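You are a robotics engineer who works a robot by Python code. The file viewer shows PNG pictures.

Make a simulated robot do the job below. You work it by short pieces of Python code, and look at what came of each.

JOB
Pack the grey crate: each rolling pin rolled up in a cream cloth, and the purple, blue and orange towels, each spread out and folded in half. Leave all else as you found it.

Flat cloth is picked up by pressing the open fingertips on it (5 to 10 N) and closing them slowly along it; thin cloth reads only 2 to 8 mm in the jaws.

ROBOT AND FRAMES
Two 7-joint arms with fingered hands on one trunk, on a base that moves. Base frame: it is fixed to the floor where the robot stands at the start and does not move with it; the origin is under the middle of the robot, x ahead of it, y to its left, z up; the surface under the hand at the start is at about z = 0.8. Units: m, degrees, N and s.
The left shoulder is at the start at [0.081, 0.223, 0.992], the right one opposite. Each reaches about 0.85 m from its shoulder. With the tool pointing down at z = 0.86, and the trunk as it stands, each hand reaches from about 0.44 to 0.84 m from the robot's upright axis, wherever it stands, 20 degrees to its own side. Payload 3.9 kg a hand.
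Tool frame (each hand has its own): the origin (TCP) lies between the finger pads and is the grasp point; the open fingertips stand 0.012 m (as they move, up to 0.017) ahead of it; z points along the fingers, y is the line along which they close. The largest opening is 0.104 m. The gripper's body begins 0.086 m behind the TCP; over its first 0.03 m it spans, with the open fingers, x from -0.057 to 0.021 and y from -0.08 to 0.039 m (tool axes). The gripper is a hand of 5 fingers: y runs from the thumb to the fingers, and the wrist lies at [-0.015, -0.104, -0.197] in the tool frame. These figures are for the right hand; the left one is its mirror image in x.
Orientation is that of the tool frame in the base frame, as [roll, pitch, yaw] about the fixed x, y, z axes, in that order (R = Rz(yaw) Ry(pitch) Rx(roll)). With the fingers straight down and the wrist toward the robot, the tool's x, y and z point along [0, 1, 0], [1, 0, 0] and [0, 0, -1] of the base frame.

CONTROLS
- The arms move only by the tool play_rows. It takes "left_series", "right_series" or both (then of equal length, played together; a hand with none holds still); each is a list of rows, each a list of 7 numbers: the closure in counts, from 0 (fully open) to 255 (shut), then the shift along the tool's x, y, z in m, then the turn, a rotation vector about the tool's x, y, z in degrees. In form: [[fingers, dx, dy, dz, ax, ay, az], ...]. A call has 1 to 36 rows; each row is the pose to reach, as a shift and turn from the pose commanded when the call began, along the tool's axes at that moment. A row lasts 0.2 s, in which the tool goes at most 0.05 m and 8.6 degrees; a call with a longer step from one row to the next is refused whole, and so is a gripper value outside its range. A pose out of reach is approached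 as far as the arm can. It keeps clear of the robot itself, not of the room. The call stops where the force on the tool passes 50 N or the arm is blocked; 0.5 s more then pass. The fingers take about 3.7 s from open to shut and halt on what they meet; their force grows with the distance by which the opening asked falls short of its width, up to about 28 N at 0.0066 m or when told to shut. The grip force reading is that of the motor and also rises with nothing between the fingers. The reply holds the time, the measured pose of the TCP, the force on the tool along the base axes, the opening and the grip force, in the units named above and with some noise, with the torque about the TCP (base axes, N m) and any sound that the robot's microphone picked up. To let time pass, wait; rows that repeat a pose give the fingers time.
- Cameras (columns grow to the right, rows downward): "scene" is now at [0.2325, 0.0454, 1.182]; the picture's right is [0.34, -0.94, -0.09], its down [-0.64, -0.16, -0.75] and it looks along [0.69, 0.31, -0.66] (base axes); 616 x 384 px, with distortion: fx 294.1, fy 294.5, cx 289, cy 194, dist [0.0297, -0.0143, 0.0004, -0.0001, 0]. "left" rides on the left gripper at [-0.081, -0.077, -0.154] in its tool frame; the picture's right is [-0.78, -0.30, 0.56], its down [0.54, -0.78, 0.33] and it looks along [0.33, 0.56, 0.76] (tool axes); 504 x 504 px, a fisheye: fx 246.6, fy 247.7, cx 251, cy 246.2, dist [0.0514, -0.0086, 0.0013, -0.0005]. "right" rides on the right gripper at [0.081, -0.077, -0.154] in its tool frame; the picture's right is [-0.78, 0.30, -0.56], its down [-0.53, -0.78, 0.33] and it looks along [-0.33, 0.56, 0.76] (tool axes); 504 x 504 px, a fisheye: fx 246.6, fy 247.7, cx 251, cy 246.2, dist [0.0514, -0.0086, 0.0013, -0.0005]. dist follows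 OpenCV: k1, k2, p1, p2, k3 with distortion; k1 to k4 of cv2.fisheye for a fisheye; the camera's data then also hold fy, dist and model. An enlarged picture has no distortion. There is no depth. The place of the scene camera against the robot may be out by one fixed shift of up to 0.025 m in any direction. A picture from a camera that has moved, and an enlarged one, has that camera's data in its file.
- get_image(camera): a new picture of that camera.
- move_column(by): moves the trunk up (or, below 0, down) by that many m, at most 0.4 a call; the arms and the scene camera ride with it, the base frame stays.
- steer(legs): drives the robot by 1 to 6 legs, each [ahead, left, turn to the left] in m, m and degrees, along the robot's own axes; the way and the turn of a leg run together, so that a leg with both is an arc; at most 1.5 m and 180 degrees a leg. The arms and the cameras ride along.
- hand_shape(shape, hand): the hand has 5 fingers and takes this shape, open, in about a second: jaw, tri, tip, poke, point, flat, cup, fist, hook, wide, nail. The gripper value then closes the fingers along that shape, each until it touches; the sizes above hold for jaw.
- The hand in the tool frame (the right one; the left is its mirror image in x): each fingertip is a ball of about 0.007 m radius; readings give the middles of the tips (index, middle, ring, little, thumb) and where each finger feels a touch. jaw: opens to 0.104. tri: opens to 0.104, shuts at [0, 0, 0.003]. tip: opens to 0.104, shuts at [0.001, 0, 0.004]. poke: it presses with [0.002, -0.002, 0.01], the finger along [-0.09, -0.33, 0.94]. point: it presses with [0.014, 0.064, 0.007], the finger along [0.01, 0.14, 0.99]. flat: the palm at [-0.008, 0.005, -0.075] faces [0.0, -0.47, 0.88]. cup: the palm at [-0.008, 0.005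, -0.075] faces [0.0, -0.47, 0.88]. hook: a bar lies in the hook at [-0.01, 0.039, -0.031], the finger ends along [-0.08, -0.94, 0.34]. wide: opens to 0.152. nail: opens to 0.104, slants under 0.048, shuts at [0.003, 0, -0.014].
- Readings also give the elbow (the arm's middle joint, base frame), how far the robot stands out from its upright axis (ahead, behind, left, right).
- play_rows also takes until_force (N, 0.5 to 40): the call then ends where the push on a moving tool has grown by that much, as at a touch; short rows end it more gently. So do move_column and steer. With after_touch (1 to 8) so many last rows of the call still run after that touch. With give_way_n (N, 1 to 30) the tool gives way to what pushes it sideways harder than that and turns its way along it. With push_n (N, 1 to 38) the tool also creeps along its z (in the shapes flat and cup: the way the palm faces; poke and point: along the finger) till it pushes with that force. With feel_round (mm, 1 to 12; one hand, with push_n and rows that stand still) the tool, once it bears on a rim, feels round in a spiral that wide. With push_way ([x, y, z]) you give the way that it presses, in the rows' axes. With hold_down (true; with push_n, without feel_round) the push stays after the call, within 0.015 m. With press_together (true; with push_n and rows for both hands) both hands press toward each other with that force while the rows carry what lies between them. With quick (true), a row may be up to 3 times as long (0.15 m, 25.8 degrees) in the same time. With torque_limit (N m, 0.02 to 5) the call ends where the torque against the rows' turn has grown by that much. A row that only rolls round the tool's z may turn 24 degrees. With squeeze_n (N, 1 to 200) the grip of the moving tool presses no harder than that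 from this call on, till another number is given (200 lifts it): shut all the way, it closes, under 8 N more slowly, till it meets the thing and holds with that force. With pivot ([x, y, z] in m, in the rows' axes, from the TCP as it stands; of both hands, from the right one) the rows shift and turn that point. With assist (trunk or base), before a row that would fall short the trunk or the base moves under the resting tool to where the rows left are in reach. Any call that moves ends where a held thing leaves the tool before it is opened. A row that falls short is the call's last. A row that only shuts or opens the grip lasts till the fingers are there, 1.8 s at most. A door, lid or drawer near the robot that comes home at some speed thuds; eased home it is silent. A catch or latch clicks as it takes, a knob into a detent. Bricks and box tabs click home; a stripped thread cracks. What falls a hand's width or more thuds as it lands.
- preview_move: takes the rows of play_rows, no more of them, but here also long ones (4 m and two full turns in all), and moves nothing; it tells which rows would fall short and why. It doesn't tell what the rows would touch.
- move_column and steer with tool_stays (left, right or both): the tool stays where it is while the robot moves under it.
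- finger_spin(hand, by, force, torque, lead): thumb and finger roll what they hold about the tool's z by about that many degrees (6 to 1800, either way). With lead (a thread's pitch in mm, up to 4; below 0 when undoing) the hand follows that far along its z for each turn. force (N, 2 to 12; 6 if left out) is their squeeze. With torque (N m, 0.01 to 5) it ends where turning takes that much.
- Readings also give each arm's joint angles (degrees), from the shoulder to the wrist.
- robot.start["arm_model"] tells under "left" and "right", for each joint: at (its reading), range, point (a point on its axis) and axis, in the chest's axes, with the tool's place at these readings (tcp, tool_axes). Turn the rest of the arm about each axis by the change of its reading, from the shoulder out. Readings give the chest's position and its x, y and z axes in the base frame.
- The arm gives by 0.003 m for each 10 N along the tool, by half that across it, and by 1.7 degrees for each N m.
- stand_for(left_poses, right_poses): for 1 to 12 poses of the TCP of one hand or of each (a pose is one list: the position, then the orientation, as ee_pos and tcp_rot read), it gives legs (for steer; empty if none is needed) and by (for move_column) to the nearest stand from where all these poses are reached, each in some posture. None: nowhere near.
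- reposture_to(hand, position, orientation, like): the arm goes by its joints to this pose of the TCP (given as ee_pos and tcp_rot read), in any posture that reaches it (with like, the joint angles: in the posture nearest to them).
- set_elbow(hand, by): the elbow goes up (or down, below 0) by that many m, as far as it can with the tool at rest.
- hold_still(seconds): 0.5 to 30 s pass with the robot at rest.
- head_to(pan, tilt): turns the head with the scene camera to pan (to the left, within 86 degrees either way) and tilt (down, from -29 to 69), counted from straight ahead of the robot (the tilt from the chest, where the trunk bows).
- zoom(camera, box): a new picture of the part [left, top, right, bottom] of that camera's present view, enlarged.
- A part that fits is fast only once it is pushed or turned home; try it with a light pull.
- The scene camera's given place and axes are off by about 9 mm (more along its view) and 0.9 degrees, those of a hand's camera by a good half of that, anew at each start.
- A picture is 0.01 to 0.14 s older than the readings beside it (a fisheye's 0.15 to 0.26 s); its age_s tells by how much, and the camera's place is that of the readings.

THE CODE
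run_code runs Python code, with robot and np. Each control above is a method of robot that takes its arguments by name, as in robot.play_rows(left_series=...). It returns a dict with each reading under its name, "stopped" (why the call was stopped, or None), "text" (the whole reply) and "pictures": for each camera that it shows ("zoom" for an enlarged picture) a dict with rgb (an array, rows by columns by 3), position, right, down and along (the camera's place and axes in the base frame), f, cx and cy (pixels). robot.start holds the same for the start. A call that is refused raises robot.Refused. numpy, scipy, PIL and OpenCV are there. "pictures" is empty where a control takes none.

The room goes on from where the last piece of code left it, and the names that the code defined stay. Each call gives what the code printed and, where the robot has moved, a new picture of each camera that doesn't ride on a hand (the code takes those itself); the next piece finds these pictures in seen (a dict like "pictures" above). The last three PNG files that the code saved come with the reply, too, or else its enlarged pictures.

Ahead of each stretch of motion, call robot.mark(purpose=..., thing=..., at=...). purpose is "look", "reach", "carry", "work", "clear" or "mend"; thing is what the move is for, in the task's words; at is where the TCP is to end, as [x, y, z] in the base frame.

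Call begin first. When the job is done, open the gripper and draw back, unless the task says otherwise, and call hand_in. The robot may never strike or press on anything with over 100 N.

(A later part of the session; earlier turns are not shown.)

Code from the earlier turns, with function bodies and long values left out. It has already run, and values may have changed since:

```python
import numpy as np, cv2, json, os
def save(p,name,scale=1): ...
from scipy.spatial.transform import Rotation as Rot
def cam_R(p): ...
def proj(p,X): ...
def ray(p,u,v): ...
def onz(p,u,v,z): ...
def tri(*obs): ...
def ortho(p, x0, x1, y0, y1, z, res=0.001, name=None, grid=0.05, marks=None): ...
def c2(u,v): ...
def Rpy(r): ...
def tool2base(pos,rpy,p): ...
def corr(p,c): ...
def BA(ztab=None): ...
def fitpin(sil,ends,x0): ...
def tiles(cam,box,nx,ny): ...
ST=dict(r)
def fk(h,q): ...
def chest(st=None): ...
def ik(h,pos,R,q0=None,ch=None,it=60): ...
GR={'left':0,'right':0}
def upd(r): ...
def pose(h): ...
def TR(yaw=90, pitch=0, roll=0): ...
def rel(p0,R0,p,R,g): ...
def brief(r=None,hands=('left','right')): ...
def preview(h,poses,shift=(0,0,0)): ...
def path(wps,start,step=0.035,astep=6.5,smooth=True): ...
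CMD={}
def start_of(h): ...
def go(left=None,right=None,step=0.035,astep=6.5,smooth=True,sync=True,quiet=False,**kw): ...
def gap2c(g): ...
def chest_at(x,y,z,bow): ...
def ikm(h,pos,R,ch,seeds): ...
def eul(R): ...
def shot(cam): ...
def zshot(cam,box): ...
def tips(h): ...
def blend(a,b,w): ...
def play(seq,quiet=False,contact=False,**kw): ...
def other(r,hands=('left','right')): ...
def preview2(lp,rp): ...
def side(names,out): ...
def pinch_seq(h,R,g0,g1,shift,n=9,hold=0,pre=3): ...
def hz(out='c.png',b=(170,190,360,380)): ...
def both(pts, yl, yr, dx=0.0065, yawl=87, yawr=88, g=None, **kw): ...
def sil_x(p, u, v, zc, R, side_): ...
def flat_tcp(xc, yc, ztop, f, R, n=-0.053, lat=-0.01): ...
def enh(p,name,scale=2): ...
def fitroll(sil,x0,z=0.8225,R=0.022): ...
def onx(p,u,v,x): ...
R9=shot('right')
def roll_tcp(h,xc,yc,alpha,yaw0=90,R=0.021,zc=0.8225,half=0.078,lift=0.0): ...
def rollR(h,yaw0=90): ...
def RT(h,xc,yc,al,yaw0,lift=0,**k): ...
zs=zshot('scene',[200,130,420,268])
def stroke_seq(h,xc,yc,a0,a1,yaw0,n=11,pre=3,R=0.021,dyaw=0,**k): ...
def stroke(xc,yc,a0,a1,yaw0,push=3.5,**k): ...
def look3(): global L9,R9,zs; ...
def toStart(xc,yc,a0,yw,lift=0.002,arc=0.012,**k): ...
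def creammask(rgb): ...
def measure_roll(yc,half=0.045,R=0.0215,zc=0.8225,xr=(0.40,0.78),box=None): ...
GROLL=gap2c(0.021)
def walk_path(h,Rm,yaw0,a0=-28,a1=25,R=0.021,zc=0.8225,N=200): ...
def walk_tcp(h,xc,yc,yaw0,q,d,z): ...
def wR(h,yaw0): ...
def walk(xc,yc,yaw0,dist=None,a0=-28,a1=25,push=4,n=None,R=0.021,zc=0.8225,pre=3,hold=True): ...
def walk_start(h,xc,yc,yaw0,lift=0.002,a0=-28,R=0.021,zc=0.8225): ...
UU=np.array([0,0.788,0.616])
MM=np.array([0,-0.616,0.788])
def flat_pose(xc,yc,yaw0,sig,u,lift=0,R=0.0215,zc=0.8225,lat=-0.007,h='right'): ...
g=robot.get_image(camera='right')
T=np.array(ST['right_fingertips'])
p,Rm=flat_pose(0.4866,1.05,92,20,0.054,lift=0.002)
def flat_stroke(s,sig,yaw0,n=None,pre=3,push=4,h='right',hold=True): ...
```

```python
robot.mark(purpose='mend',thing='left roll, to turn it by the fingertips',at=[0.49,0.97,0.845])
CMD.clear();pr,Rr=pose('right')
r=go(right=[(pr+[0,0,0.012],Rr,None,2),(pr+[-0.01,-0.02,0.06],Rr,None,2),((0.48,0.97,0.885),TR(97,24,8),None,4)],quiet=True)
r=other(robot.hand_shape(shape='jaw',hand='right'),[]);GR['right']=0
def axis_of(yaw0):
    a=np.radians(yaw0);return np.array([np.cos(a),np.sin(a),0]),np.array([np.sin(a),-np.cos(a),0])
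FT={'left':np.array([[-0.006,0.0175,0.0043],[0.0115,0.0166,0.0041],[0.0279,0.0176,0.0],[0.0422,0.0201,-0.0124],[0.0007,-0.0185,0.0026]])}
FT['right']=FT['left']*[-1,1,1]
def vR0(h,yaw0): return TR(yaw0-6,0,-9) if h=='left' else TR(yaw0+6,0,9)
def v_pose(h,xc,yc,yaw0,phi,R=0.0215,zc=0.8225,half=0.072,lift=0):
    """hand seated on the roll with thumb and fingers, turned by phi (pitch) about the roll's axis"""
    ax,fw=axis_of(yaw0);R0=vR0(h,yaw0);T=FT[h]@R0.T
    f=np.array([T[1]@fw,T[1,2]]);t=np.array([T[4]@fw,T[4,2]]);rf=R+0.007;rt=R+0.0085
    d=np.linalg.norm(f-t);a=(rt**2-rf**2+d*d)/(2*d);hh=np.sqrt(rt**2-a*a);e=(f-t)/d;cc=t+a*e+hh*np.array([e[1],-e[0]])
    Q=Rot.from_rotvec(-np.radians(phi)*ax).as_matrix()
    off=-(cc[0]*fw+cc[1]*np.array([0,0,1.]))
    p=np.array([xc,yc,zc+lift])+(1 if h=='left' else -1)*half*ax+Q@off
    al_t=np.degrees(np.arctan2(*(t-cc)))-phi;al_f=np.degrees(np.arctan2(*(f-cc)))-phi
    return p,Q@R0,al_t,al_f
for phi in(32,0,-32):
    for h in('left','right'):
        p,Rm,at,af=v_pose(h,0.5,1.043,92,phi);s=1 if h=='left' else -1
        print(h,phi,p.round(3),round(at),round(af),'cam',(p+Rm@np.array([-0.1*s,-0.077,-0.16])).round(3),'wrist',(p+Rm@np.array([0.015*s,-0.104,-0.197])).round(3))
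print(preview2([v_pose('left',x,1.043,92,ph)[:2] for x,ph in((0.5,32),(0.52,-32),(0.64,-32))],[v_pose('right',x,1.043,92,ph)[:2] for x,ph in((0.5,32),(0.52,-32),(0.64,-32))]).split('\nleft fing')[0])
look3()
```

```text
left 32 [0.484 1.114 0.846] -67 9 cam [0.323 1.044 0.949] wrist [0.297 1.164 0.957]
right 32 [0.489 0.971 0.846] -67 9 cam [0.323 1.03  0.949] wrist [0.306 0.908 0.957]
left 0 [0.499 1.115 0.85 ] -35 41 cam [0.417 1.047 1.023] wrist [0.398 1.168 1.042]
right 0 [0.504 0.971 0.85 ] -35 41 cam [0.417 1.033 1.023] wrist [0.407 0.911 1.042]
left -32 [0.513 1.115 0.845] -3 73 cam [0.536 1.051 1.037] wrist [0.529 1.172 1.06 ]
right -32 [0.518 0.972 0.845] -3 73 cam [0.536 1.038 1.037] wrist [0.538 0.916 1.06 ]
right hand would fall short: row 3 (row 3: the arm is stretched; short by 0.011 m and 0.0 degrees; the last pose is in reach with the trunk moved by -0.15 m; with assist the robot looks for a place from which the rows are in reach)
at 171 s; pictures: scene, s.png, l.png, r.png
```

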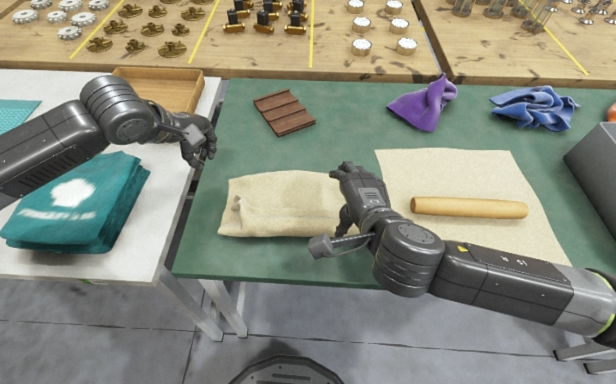

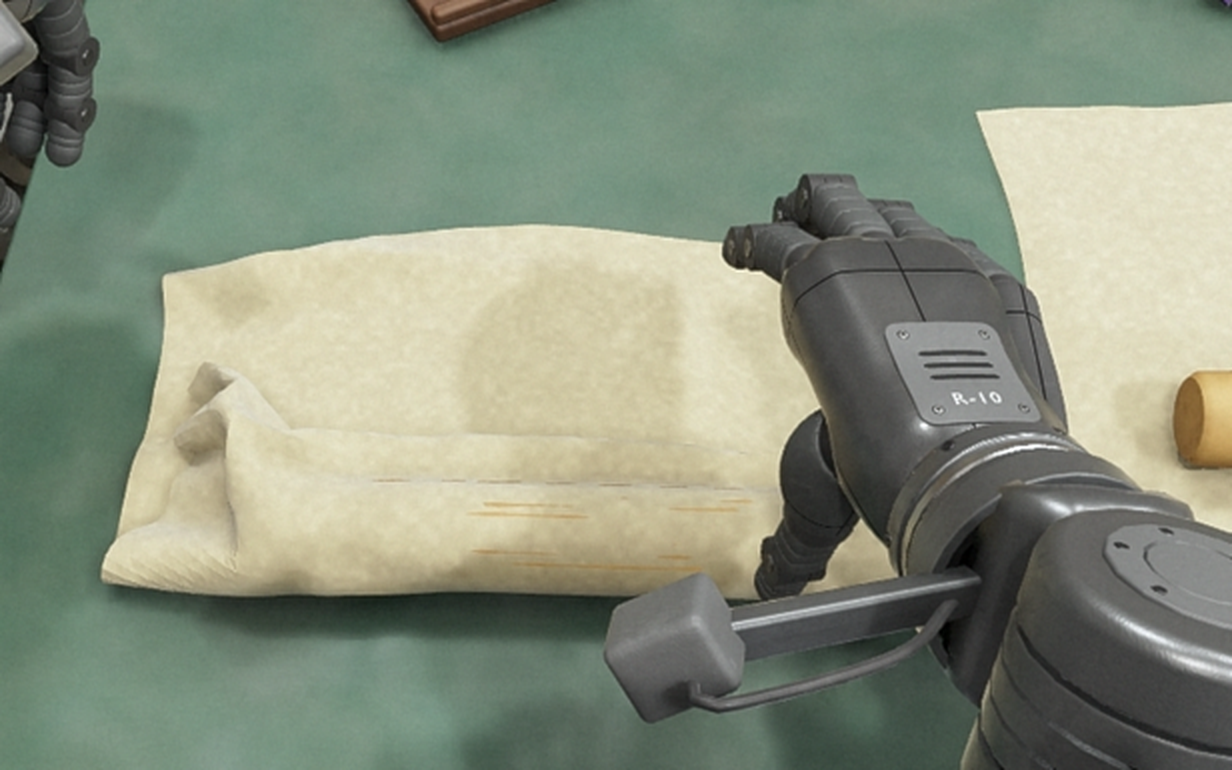

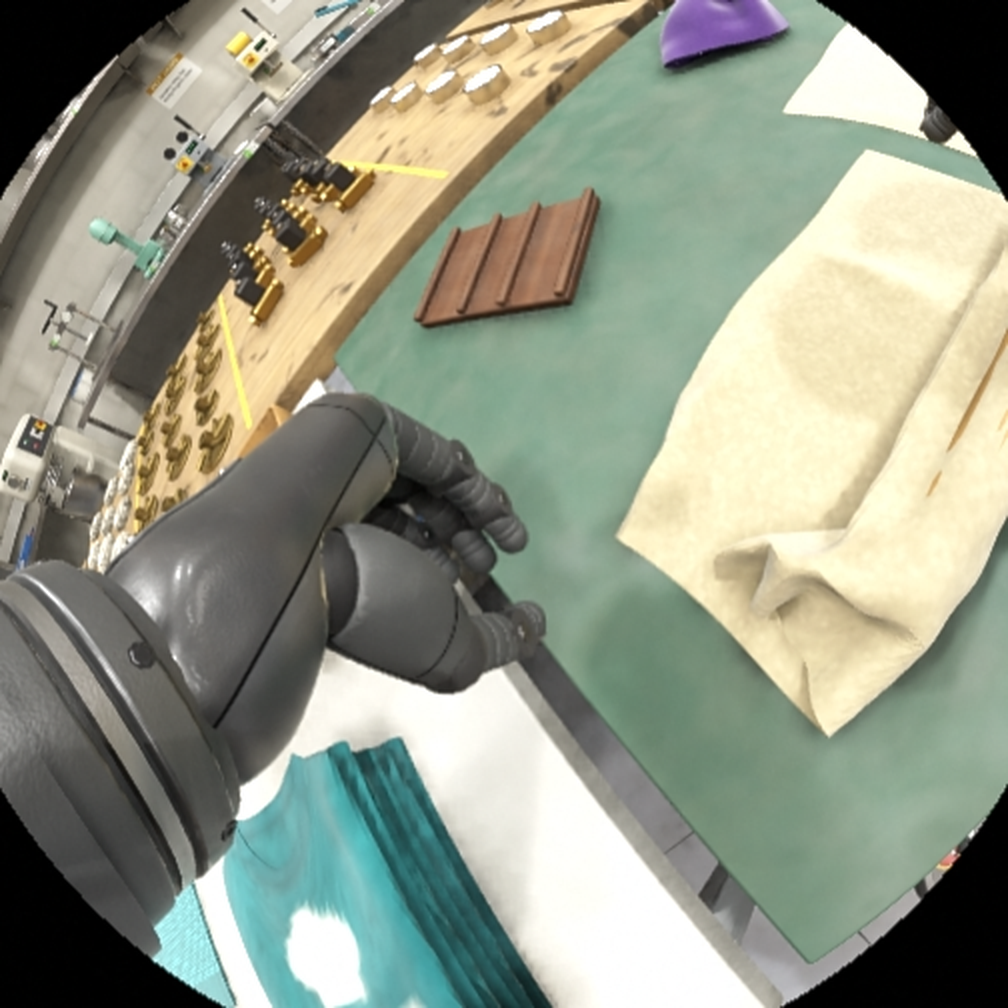

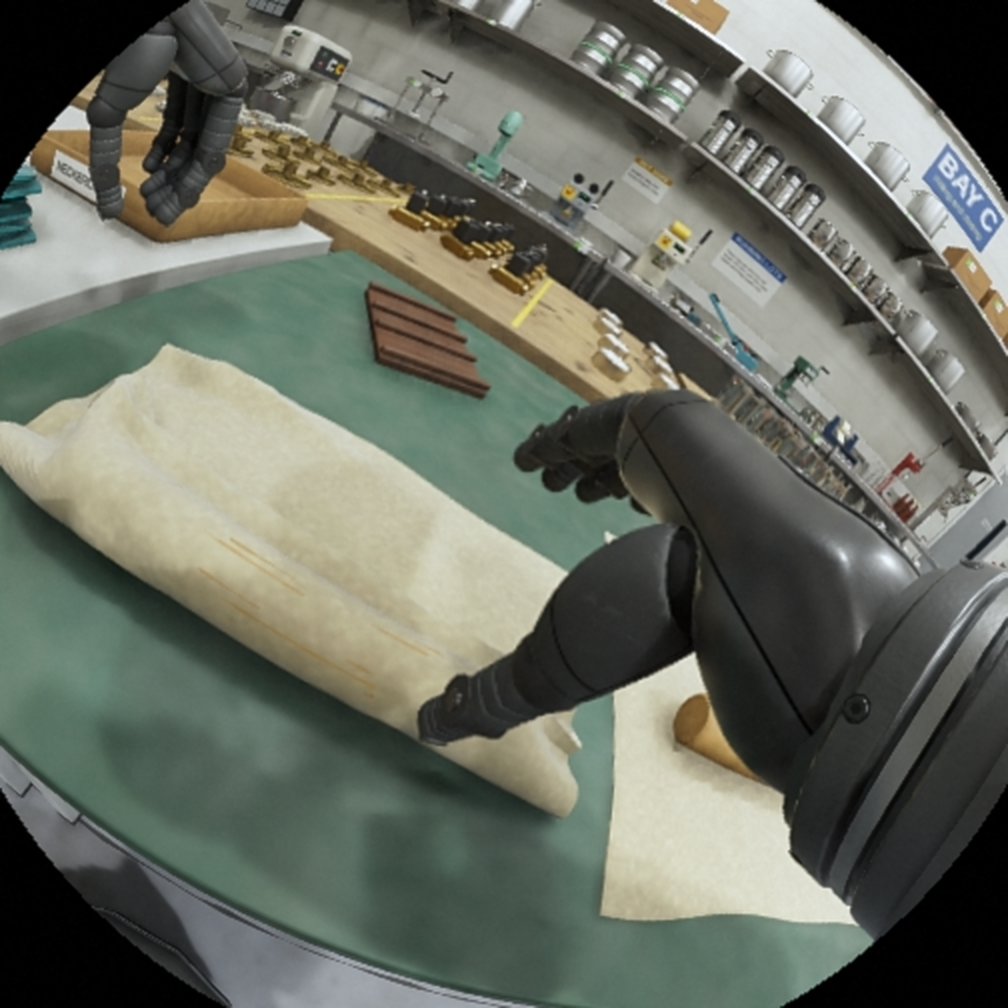

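```python
def arcv(al,fw): return np.sin(np.radians(al))*fw+np.cos(np.radians(al))*np.array([0,0,1.])
def cycle_path(h,xc,yc,yaw0,a0=None,phi0=30,phi1=-32,a1=28,R=0.0215,zc=0.8225,dstep=0.003,half=0.072):
    ax,fw=axis_of(yaw0);out=[];d=0
    p,Rm,at,af=v_pose(h,xc,yc,yaw0,phi0,R,zc,half)
    if a0 is not None:
        n=int(np.ceil((R+0.007)*np.radians(af-a0)/dstep))
        for al in np.linspace(a0,af,n+1):
            d=(R+0.007)*np.radians(al-a0);out.append((p+d*fw+(R+0.007)*(arcv(al,fw)-arcv(af,fw)),Rm))
    else: out.append((p,Rm))
    n=int(np.ceil((phi0-phi1)/6.3));d0=d
    for ph in np.linspace(phi0,phi1,n+1)[1:]:
        d=d0+R*np.radians(phi0-ph);p,Rm,at,af=v_pose(h,xc,yc,yaw0,ph,R,zc,half);out.append((p+d*fw,Rm))
    if a1 is not None and a1>at:
        n=int(np.ceil((R+0.0085)*np.radians(a1-at)/dstep));d0=d
        for al in np.linspace(at,a1,n+1)[1:]:
            d=d0+(R+0.0085)*np.radians(al-at);out.append((p+d*fw+(R+0.0085)*(arcv(al,fw)-arcv(at,fw)),Rm))
    return out,d
def cycle(xc,yc,yaw0,push=4,pre=3,hold=True,hands=('left','right'),**k):
    seq={}
    for h in hands:
        P,d=cycle_path(h,xc,yc,yaw0,**k);p0,R0,g=start_of(h);dz=p0[2]-P[0][0][2]
        seq[h]=[(P[0][0]+[0,0,dz],P[0][1],g)]*pre+[(p+[0,0,dz],Rm,g) for p,Rm in P[1:]]
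    way=start_of(hands[0])[1].T@np.array([0,0,-1.]);way[0]=0;way/=np.linalg.norm(way)
    r=play(seq,push_n=push,hold_down=hold,push_way=[float(x) for x in way]);print('rolled',round(d,4),'expected x',round(xc+d,4));return d
x,yw=measure_roll(1.075,half=0.045)
x=x+0.032*np.tan(np.radians(yw-90));yw=92;print(x)
robot.mark(purpose='work',thing='roll the rolling pin up in the left cream cloth',at=[0.52,1.115,0.845])
PL=cycle_path('left',x,1.043,yw,a0=-25)[0][0];PR=cycle_path('right',x,1.043,yw,a0=-25)[0][0]
r=go(left=[(PL[0]+[0.03,0.05,0.04],blend(pose('left')[1],PL[1],0.7),GROLL,6),(PL[0]+[0,0,0.015],PL[1],GROLL,6),(PL[0]+[0,0,0.003],None,GROLL,4)],
     right=[(PR[0]+[0.02,0,0.045],PR[1],gap2c(0.07),6),(PR[0]+[0,0,0.02],PR[1],gap2c(0.036),6),(PR[0]+[0,0,0.003],None,GROLL,4)],sync=False)
print(ST['left_fingertips'],ST['right_fingertips'])
x2,yw2=measure_roll(1.043,half=0.02);look3()
```

```text
roll x 0.4569 yaw 94.4  (n 13, res 0.0011)
0.4593993962447124
  > left joints allow a turn about the tool's z of: [110.0, -90.0]
  > right joints allow a turn about the tool's z of: [100.0, -110.0]
left [0.4262, 1.1133, 0.8476] [150.4, 4.7, 82.4] F [0.0, 0.0, 0.1] gap 0.0199 gf 0.0 q [22, 38, -69, 129, -30, -72, 78]
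right [0.4308, 0.9707, 0.8476] [150.4, -4.7, 101.7] F [0.8, 0.0, 0.8] gap 0.019 gf 0.1 q [38, 43, -85, 128, -26, -72, 88]
[[-0.0059, 0.0171, 0.0037], [0.0107, 0.0173, 0.0043], [0.0273, 0.018, -0.001], [0.0418, 0.0199, -0.0118], [0.0, -0.018, 0.0031]] [[0.0056, 0.0163, 0.0039], [-0.0116, 0.0179, 0.0039], [-0.0271, 0.0183, 0.0003], [-0.0425, 0.0203, -0.0119], [0.0, -0.0188, 0.0023]]
roll x 0.4592 yaw 92.8  (n 13, res 0.0005)
at 176 s; pictures: scene, s.png, l.png, r.png
```

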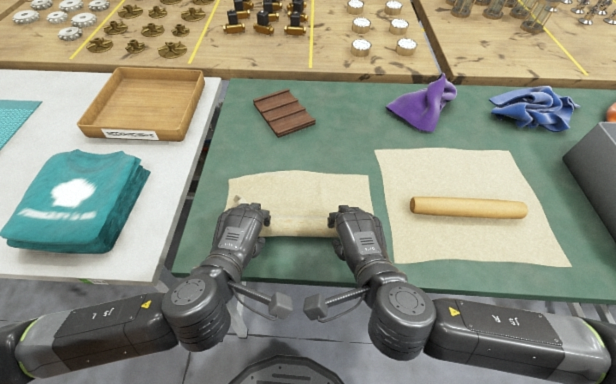

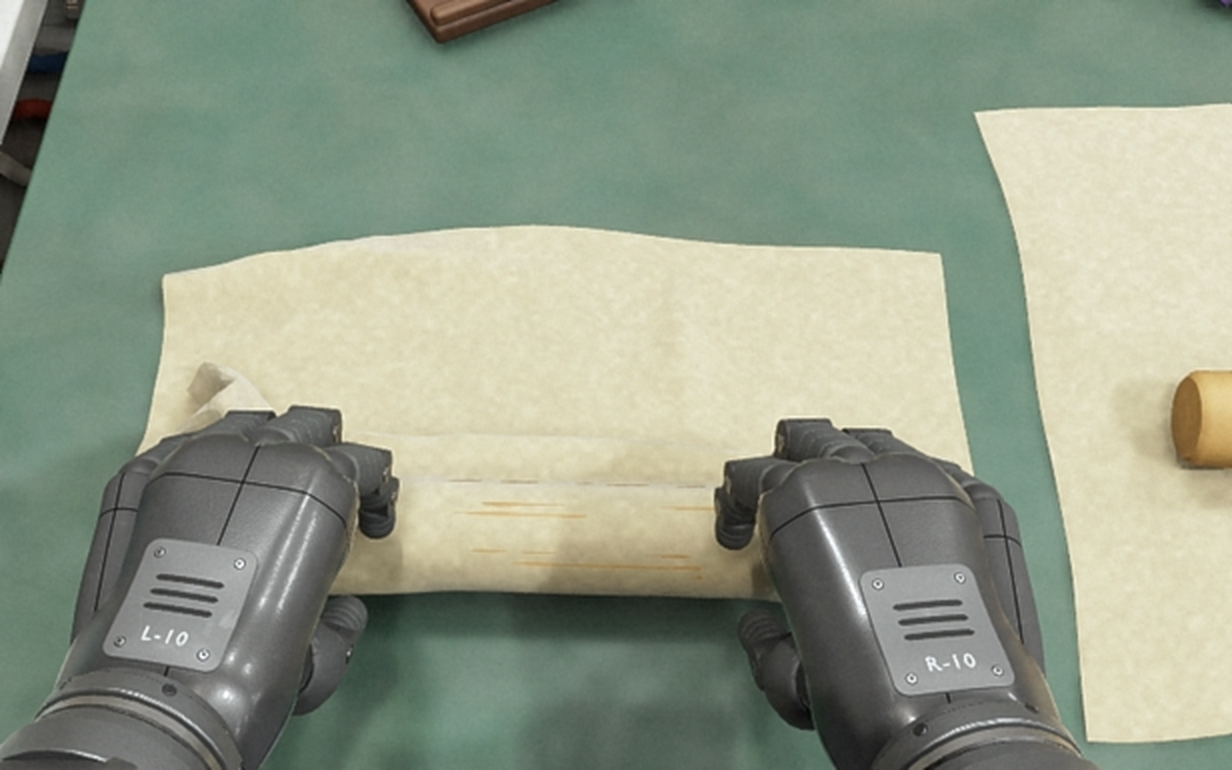

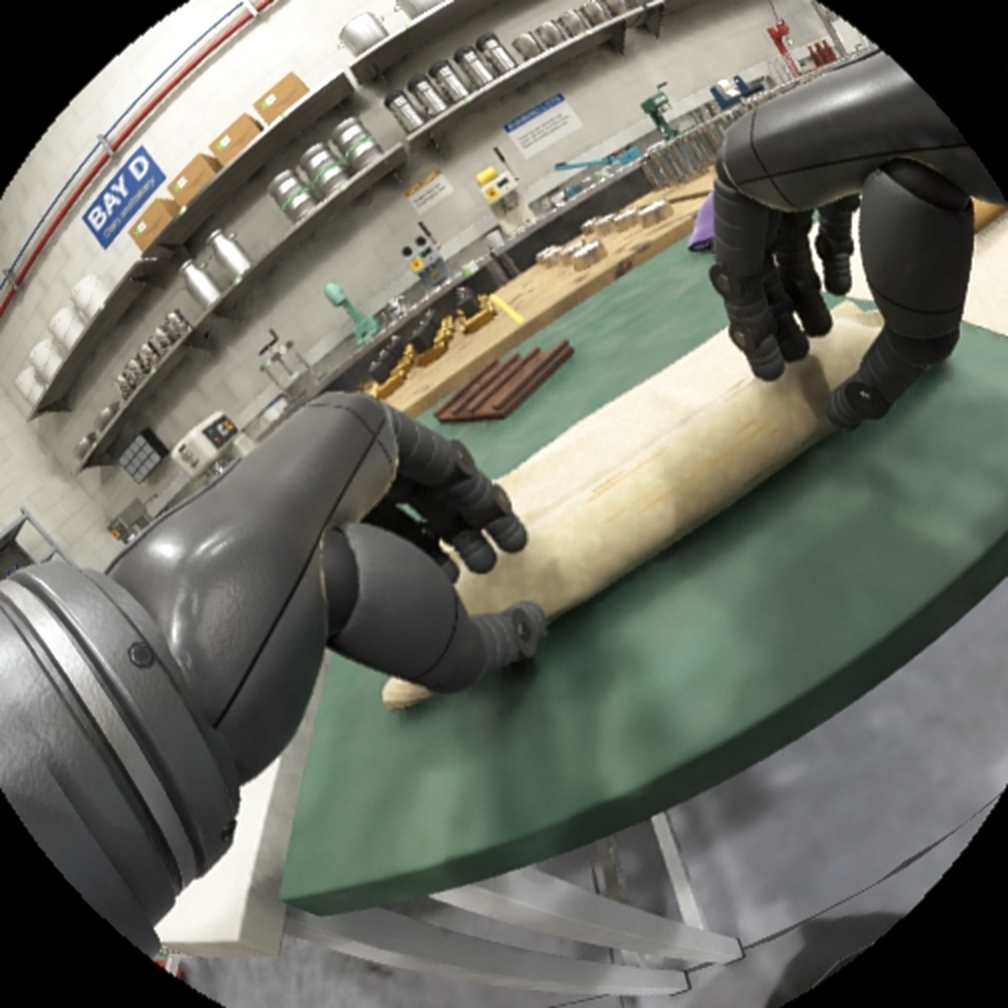

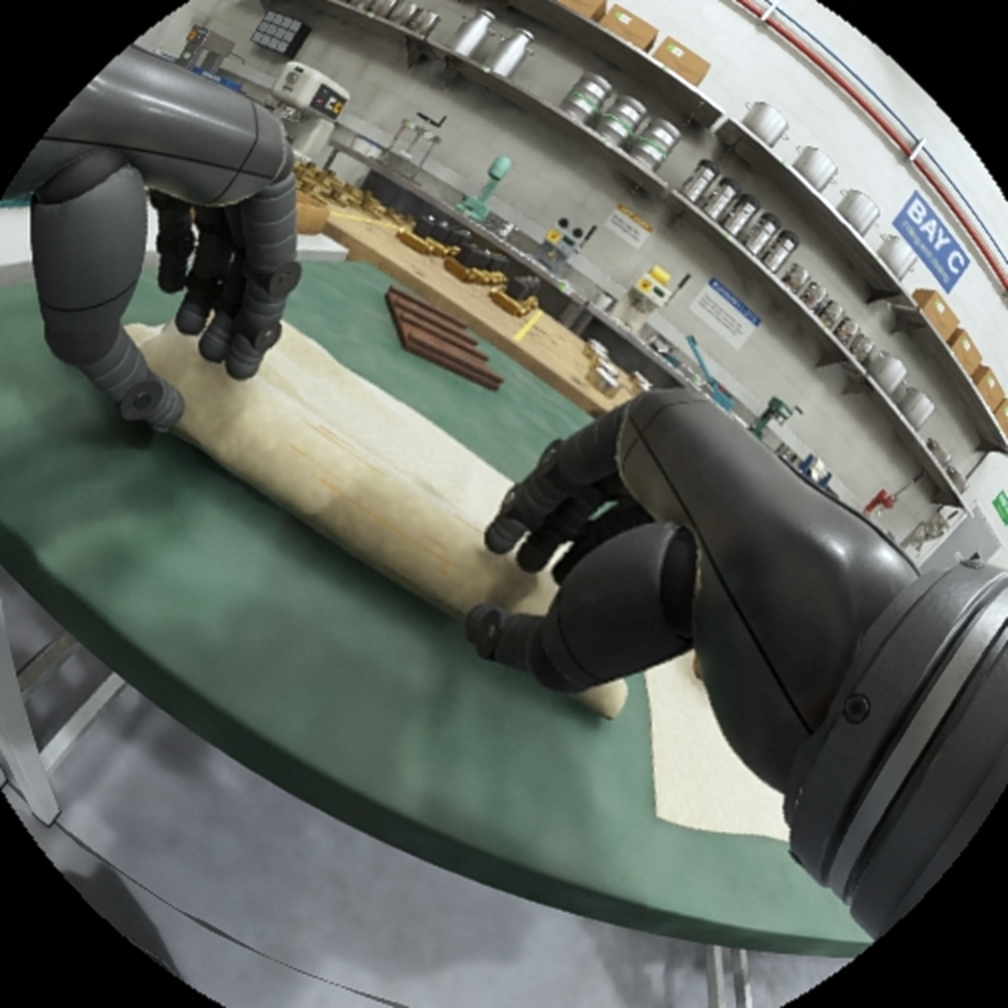

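```python
d=cycle(0.4594,1.043,92,a0=-25,a1=15)
x,yw=measure_roll(1.043,half=0.03);print(tips('left'),tips('right'));look3()
```

```text
> left_still pressing with: 4
  > left_touch: [-, -, -, -, [0.0006, -0.0192, 0.0082]]
  > right_still pressing with: 4
  > right_touch: [-, -, -, -, [-0.0012, -0.0224, 0.0096]]
  > left joints allow a turn about the tool's z of: [90.0, -90.0]
  > right joints allow a turn about the tool's z of: [80.0, -80.0]
left [0.5213, 1.1144, 0.8375] [-147.2, 11.2, 91.6] F [-4.3, 3.2, 24.6] gap 0.023 gf 0.2 q [53, 21, -52, 79, 55, -90, 45]
right [0.528, 0.9767, 0.8365] [-147.2, -11.2, 92.4] F [0.0, -2.4, 16.1] gap 0.0218 gf 0.1 q [65, 23, -72, 75, 70, -79, 45]
   off left [-0.011  -0.0032 -0.0095]
   off right [-0.0094  0.003  -0.0105]
rolled 0.0507 expected x 0.5101
roll x 0.5046 yaw 90.2  (n 13, res 0.0005)
[[0.5353 1.1063 0.8255]
 [0.5333 1.1227 0.8227]
 [0.5363 1.1399 0.8235]
 [0.5433 1.1559 0.8285]
 [0.5004 1.1159 0.8477]] [[0.5392 0.985  0.8257]
 [0.5402 0.9685 0.8221]
 [0.5442 0.9527 0.8213]
 [0.5528 0.9362 0.8278]
 [0.5046 0.9743 0.8468]]
at 182 s; pictures: scene, s.png, l.png, r.png
```

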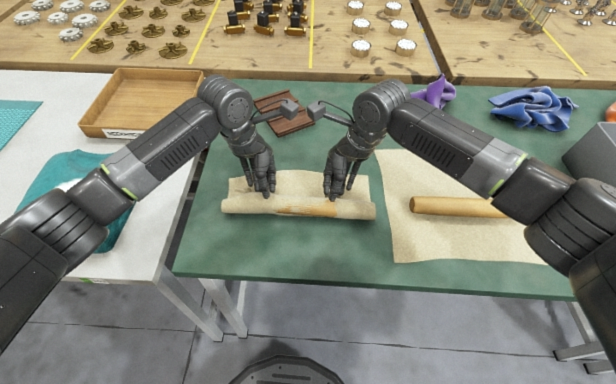

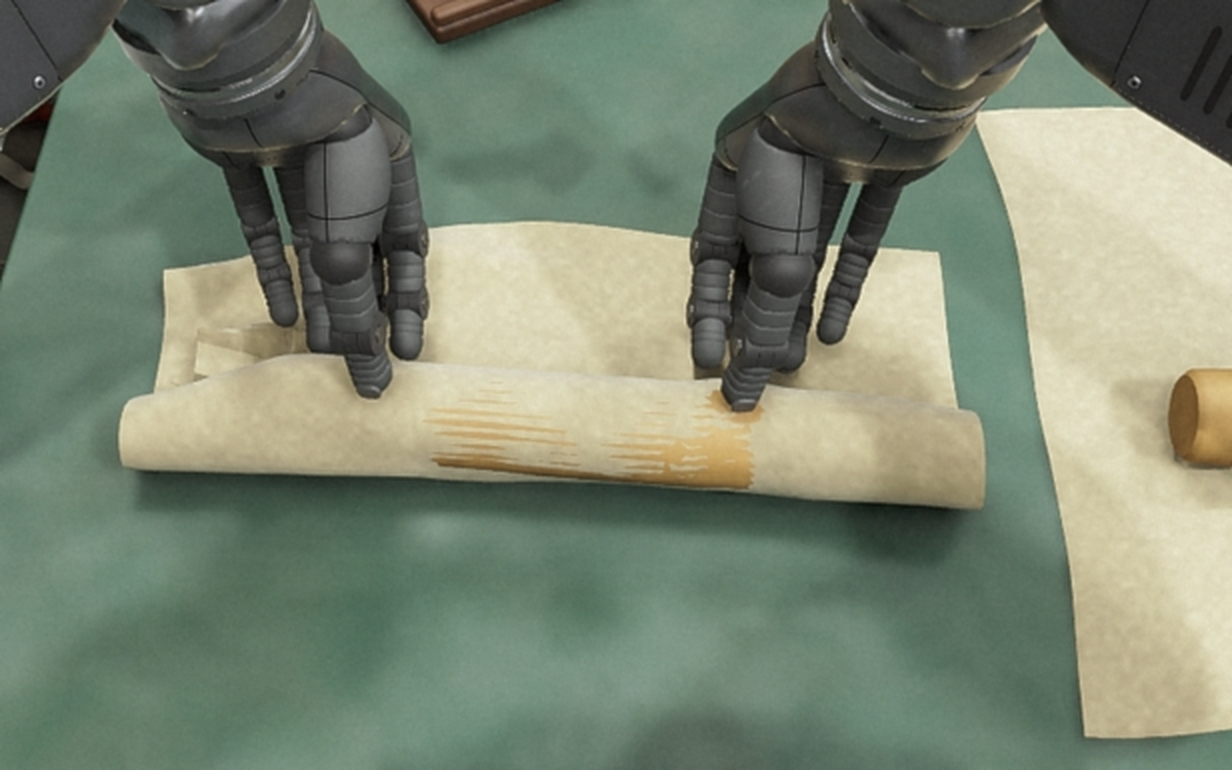

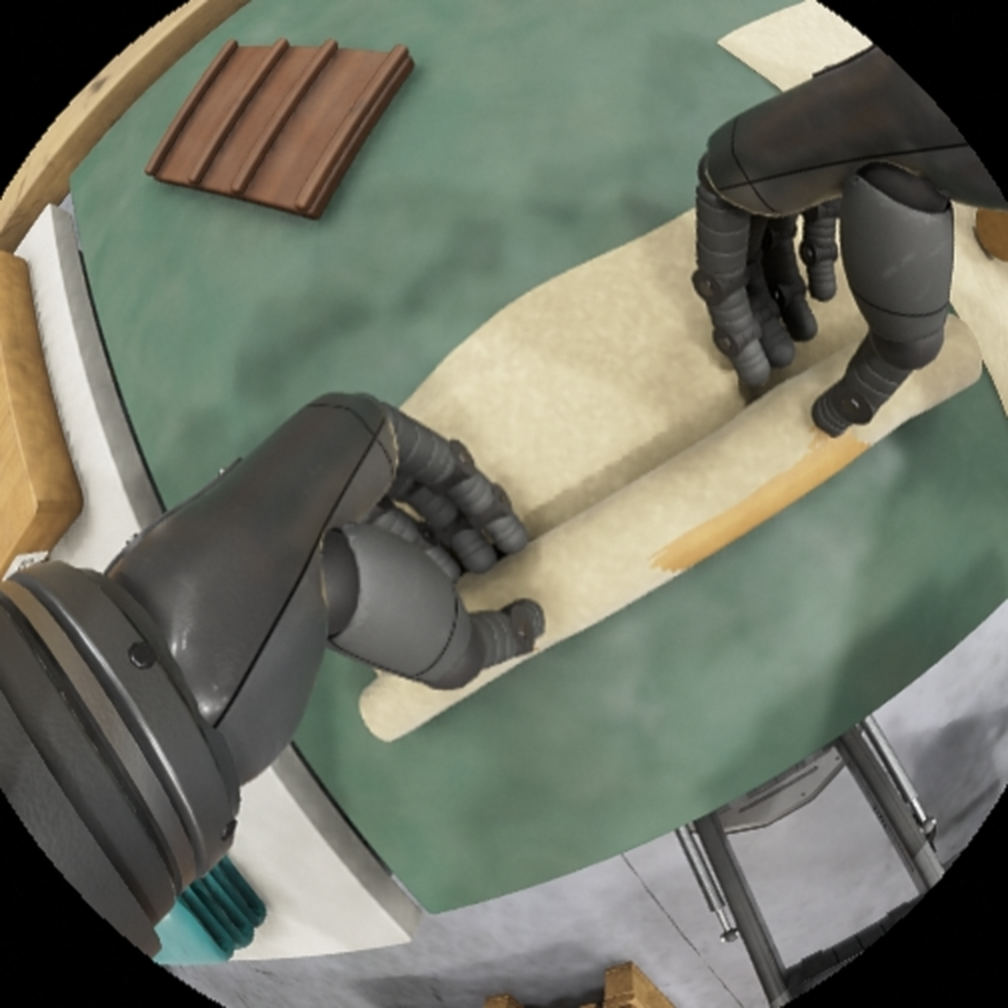

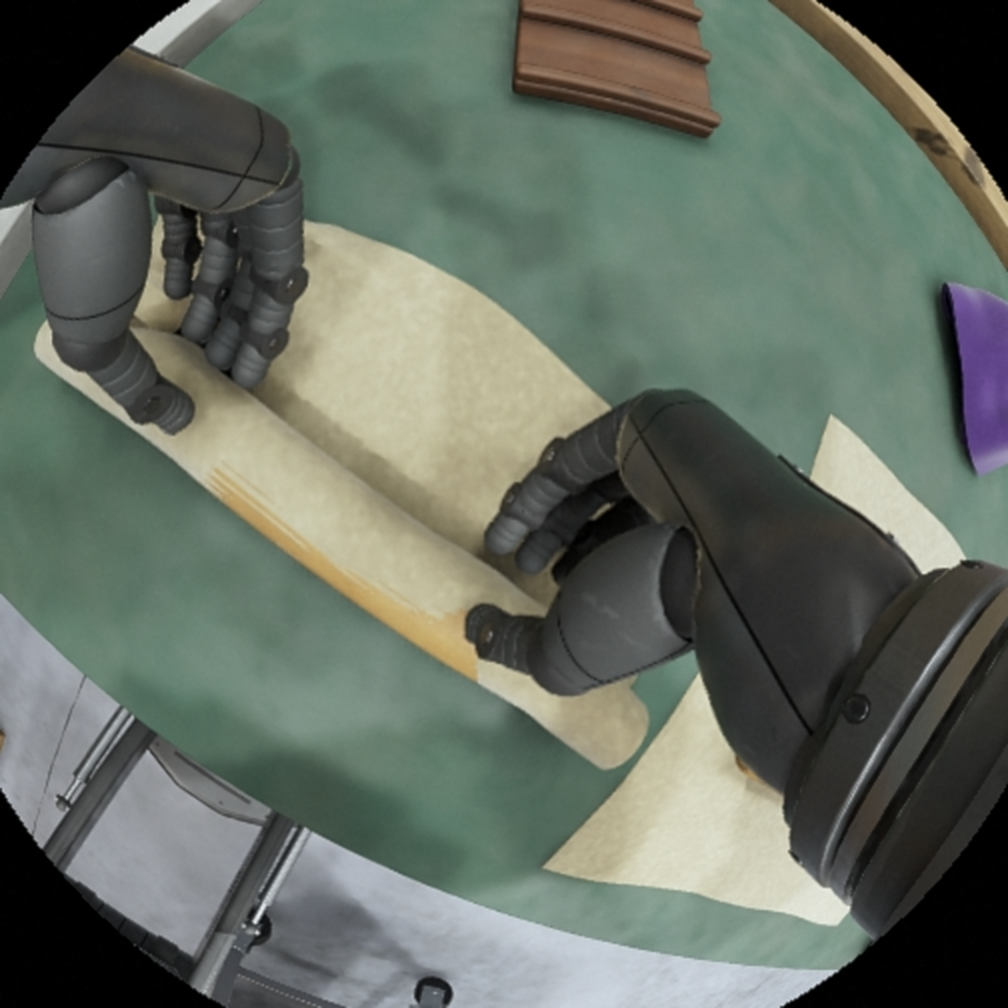

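```python
def cmd_est(h):
    p,R=pose(h);F=np.array(ST[h+'_ft_force']);f=R.T@F
    CMD[h]=(p-R@(f*np.array([0.0002,0.0002,0.0004])),R)
def reseat(h,xc,yc,yaw0,phi0=30,phi1=-32,R=0.0225,zc=0.8235,push=4,a0=None):
    cmd_est(h);p0,R0,g=start_of(h)
    s=[(p0+[0,0,0.007],R0,g),(p0+[0.001,0,0.016],R0,g)]
    for ph in np.linspace(phi1,phi0,9)[1:]:
        p,Rm,_,_=v_pose(h,xc,yc,yaw0,ph,R+0.006,zc,lift=0.006);s.append((p,Rm,g))
    play({h:s},quiet=True);CMD.pop(h,None)
    p,Rm=cycle_path(h,xc,yc,yaw0,a0=a0,phi0=phi0,R=R,zc=zc)[0][0]
    p0=start_of(h)[0]
    return play({h:[((p0+p)/2+[0,0,0.001],Rm,g)]+[(p+[0,0,0.002],Rm,g)]*3},push_n=push,hold_down=True)
r=reseat('left',0.5046,1.043,91)
x,yw=measure_roll(1.043,half=0.03);print(tips('left'),tips('right'));look3()
```

```text
> left_mean force: [-0.67, 1.18, 4.7]
  > left_still pressing with: 4
  > right_mean force: [-0.27, -0.69, 0.15]
  > right_still pressing with: 4
  > left joints allow a turn about the tool's z of: [100.0, -90.0]
left [0.4891, 1.1158, 0.8536] [150.4, 4.8, 81.5] F [-0.2, 0.5, 0.5] gap 0.0227 gf 0.0 q [27, 36, -63, 122, -20, -65, 74]
   off left [-0.0011  0.001   0.0028]
roll x 0.4746 yaw 78.3  (n 13, res 0.0005)
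[[0.5063 1.1077 0.8601]
 [0.5077 1.1242 0.8575]
 [0.5082 1.1413 0.861 ]
 [0.5069 1.157  0.8701]
 [0.4685 1.1161 0.8372]] [[0.5323 0.9844 0.8114]
 [0.5332 0.9679 0.8079]
 [0.5372 0.9521 0.8072]
 [0.5457 0.9356 0.8139]
 [0.5033 0.9742 0.829 ]]
at 188 s; pictures: scene, s.png, l.png, r.png
```

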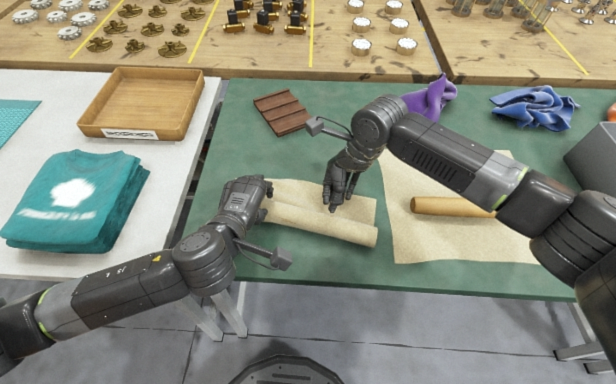

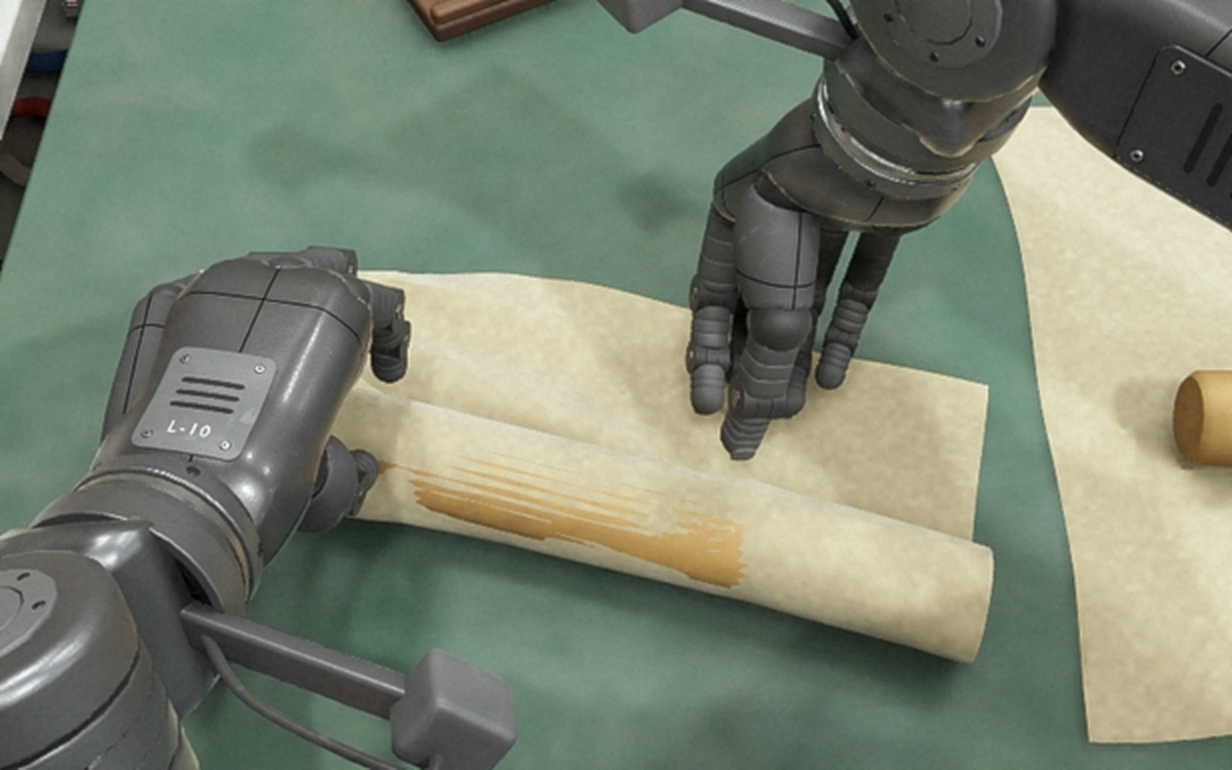

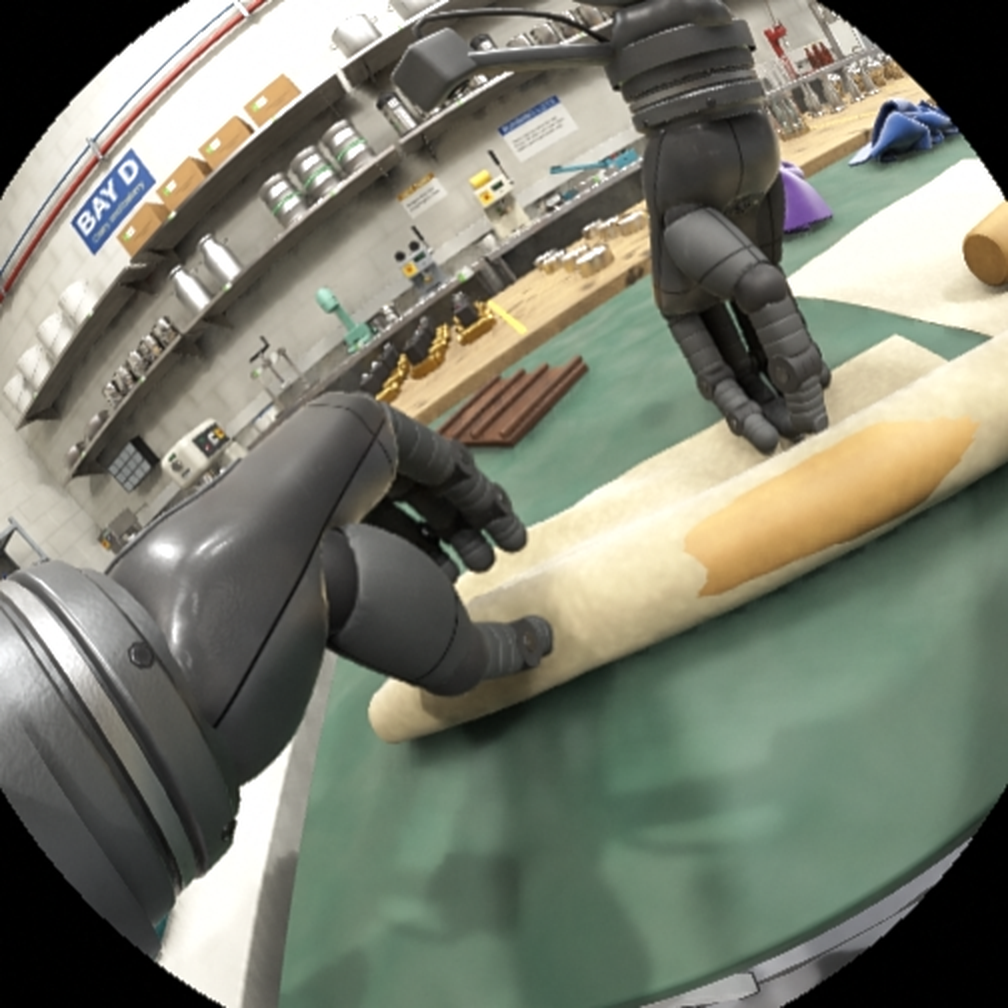

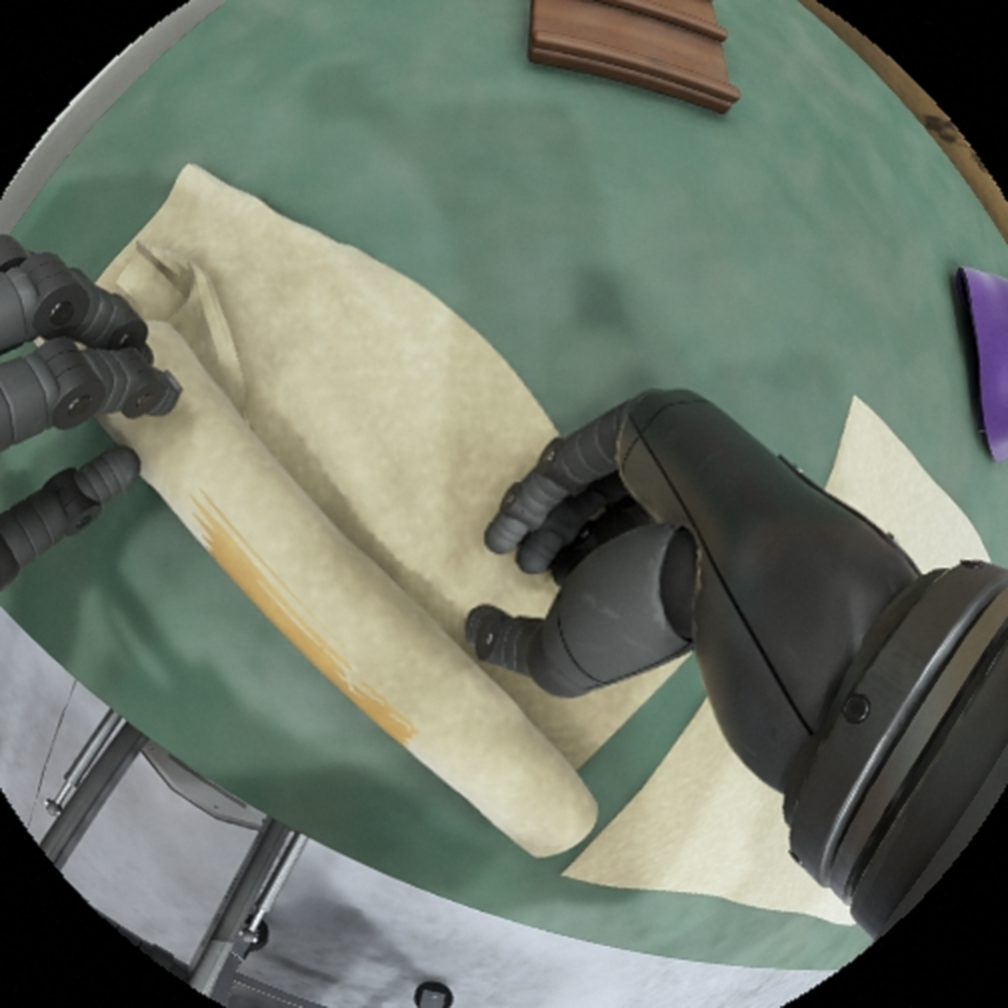

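```python
def cycle(xc,yc,yaw0,push=4,pre=2,hold=True,hands=('left','right'),yaw1=None,shift=(0,0,0),**k):
    seq={}
    for h in hands:
        P,d=cycle_path(h,xc,yc,yaw0,**k);p0,R0,g=start_of(h);dp=p0-P[0][0];n=len(P)-1;s=[(p0,P[0][1],g)]*pre
        ax,fw=axis_of(yaw0)
        for i,(p,Rm) in enumerate(P[1:]):
            t=(i+1)/n;Q=Rot.from_euler('z',0 if yaw1 is None else (yaw1-yaw0)*t,degrees=True).as_matrix();c=np.array([xc,yc,0])+d*t*fw
            s.append((c+Q@(p+dp-c)+t*np.array(shift),Q@Rm,g))
        seq[h]=s
    r=play(seq,push_n=push,hold_down=hold);print('rolled',round(d,4),'expected x',round(xc+d,4));return d
robot.mark(purpose='mend',thing='left roll, to turn it by the fingertips',at=[0.44,0.975,0.85])
CMD.clear();p0,R0=pose('right');xc,yc,yw=0.4746,1.043,79
s=[(p0+[0,0,0.015],R0,GROLL),(p0+[-0.004,0,0.035],R0,GROLL)]
for i,ph in enumerate(np.linspace(-32,30,10)[1:]):
    p,Rm,_,_=v_pose('right',xc,yc,91+(yw-91)*(i+1)/9,ph,0.029,0.8235,lift=0.008);p[0]=p[0]*min(1,(i+1)/6)+(1-min(1,(i+1)/6))*(p0[0]-0.01);s.append((p,Rm,GROLL))
play({'right':s})
x,yw2=measure_roll(1.043,half=0.03);look3()
```

```text
> left_still pressing with: 4
  > left_touch: [-, -, -, -, [-0.0012, -0.0147, 0.0102]]
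  > right joints allow a turn about the tool's z of: [70.0, -110.0]
right [0.4398, 0.9759, 0.8623] [150.3, -5.0, 88.4] F [0.7, 0.5, 0.8] gap 0.0216 gf 0.1 q [46, 34, -92, 127, -23, -93, 96]
   off right [-0.0047  0.0004 -0.0014]
roll x 0.4757 yaw 69.2  (n 13, res 0.0007)
at 191 s; pictures: scene, s.png, l.png, r.png
```

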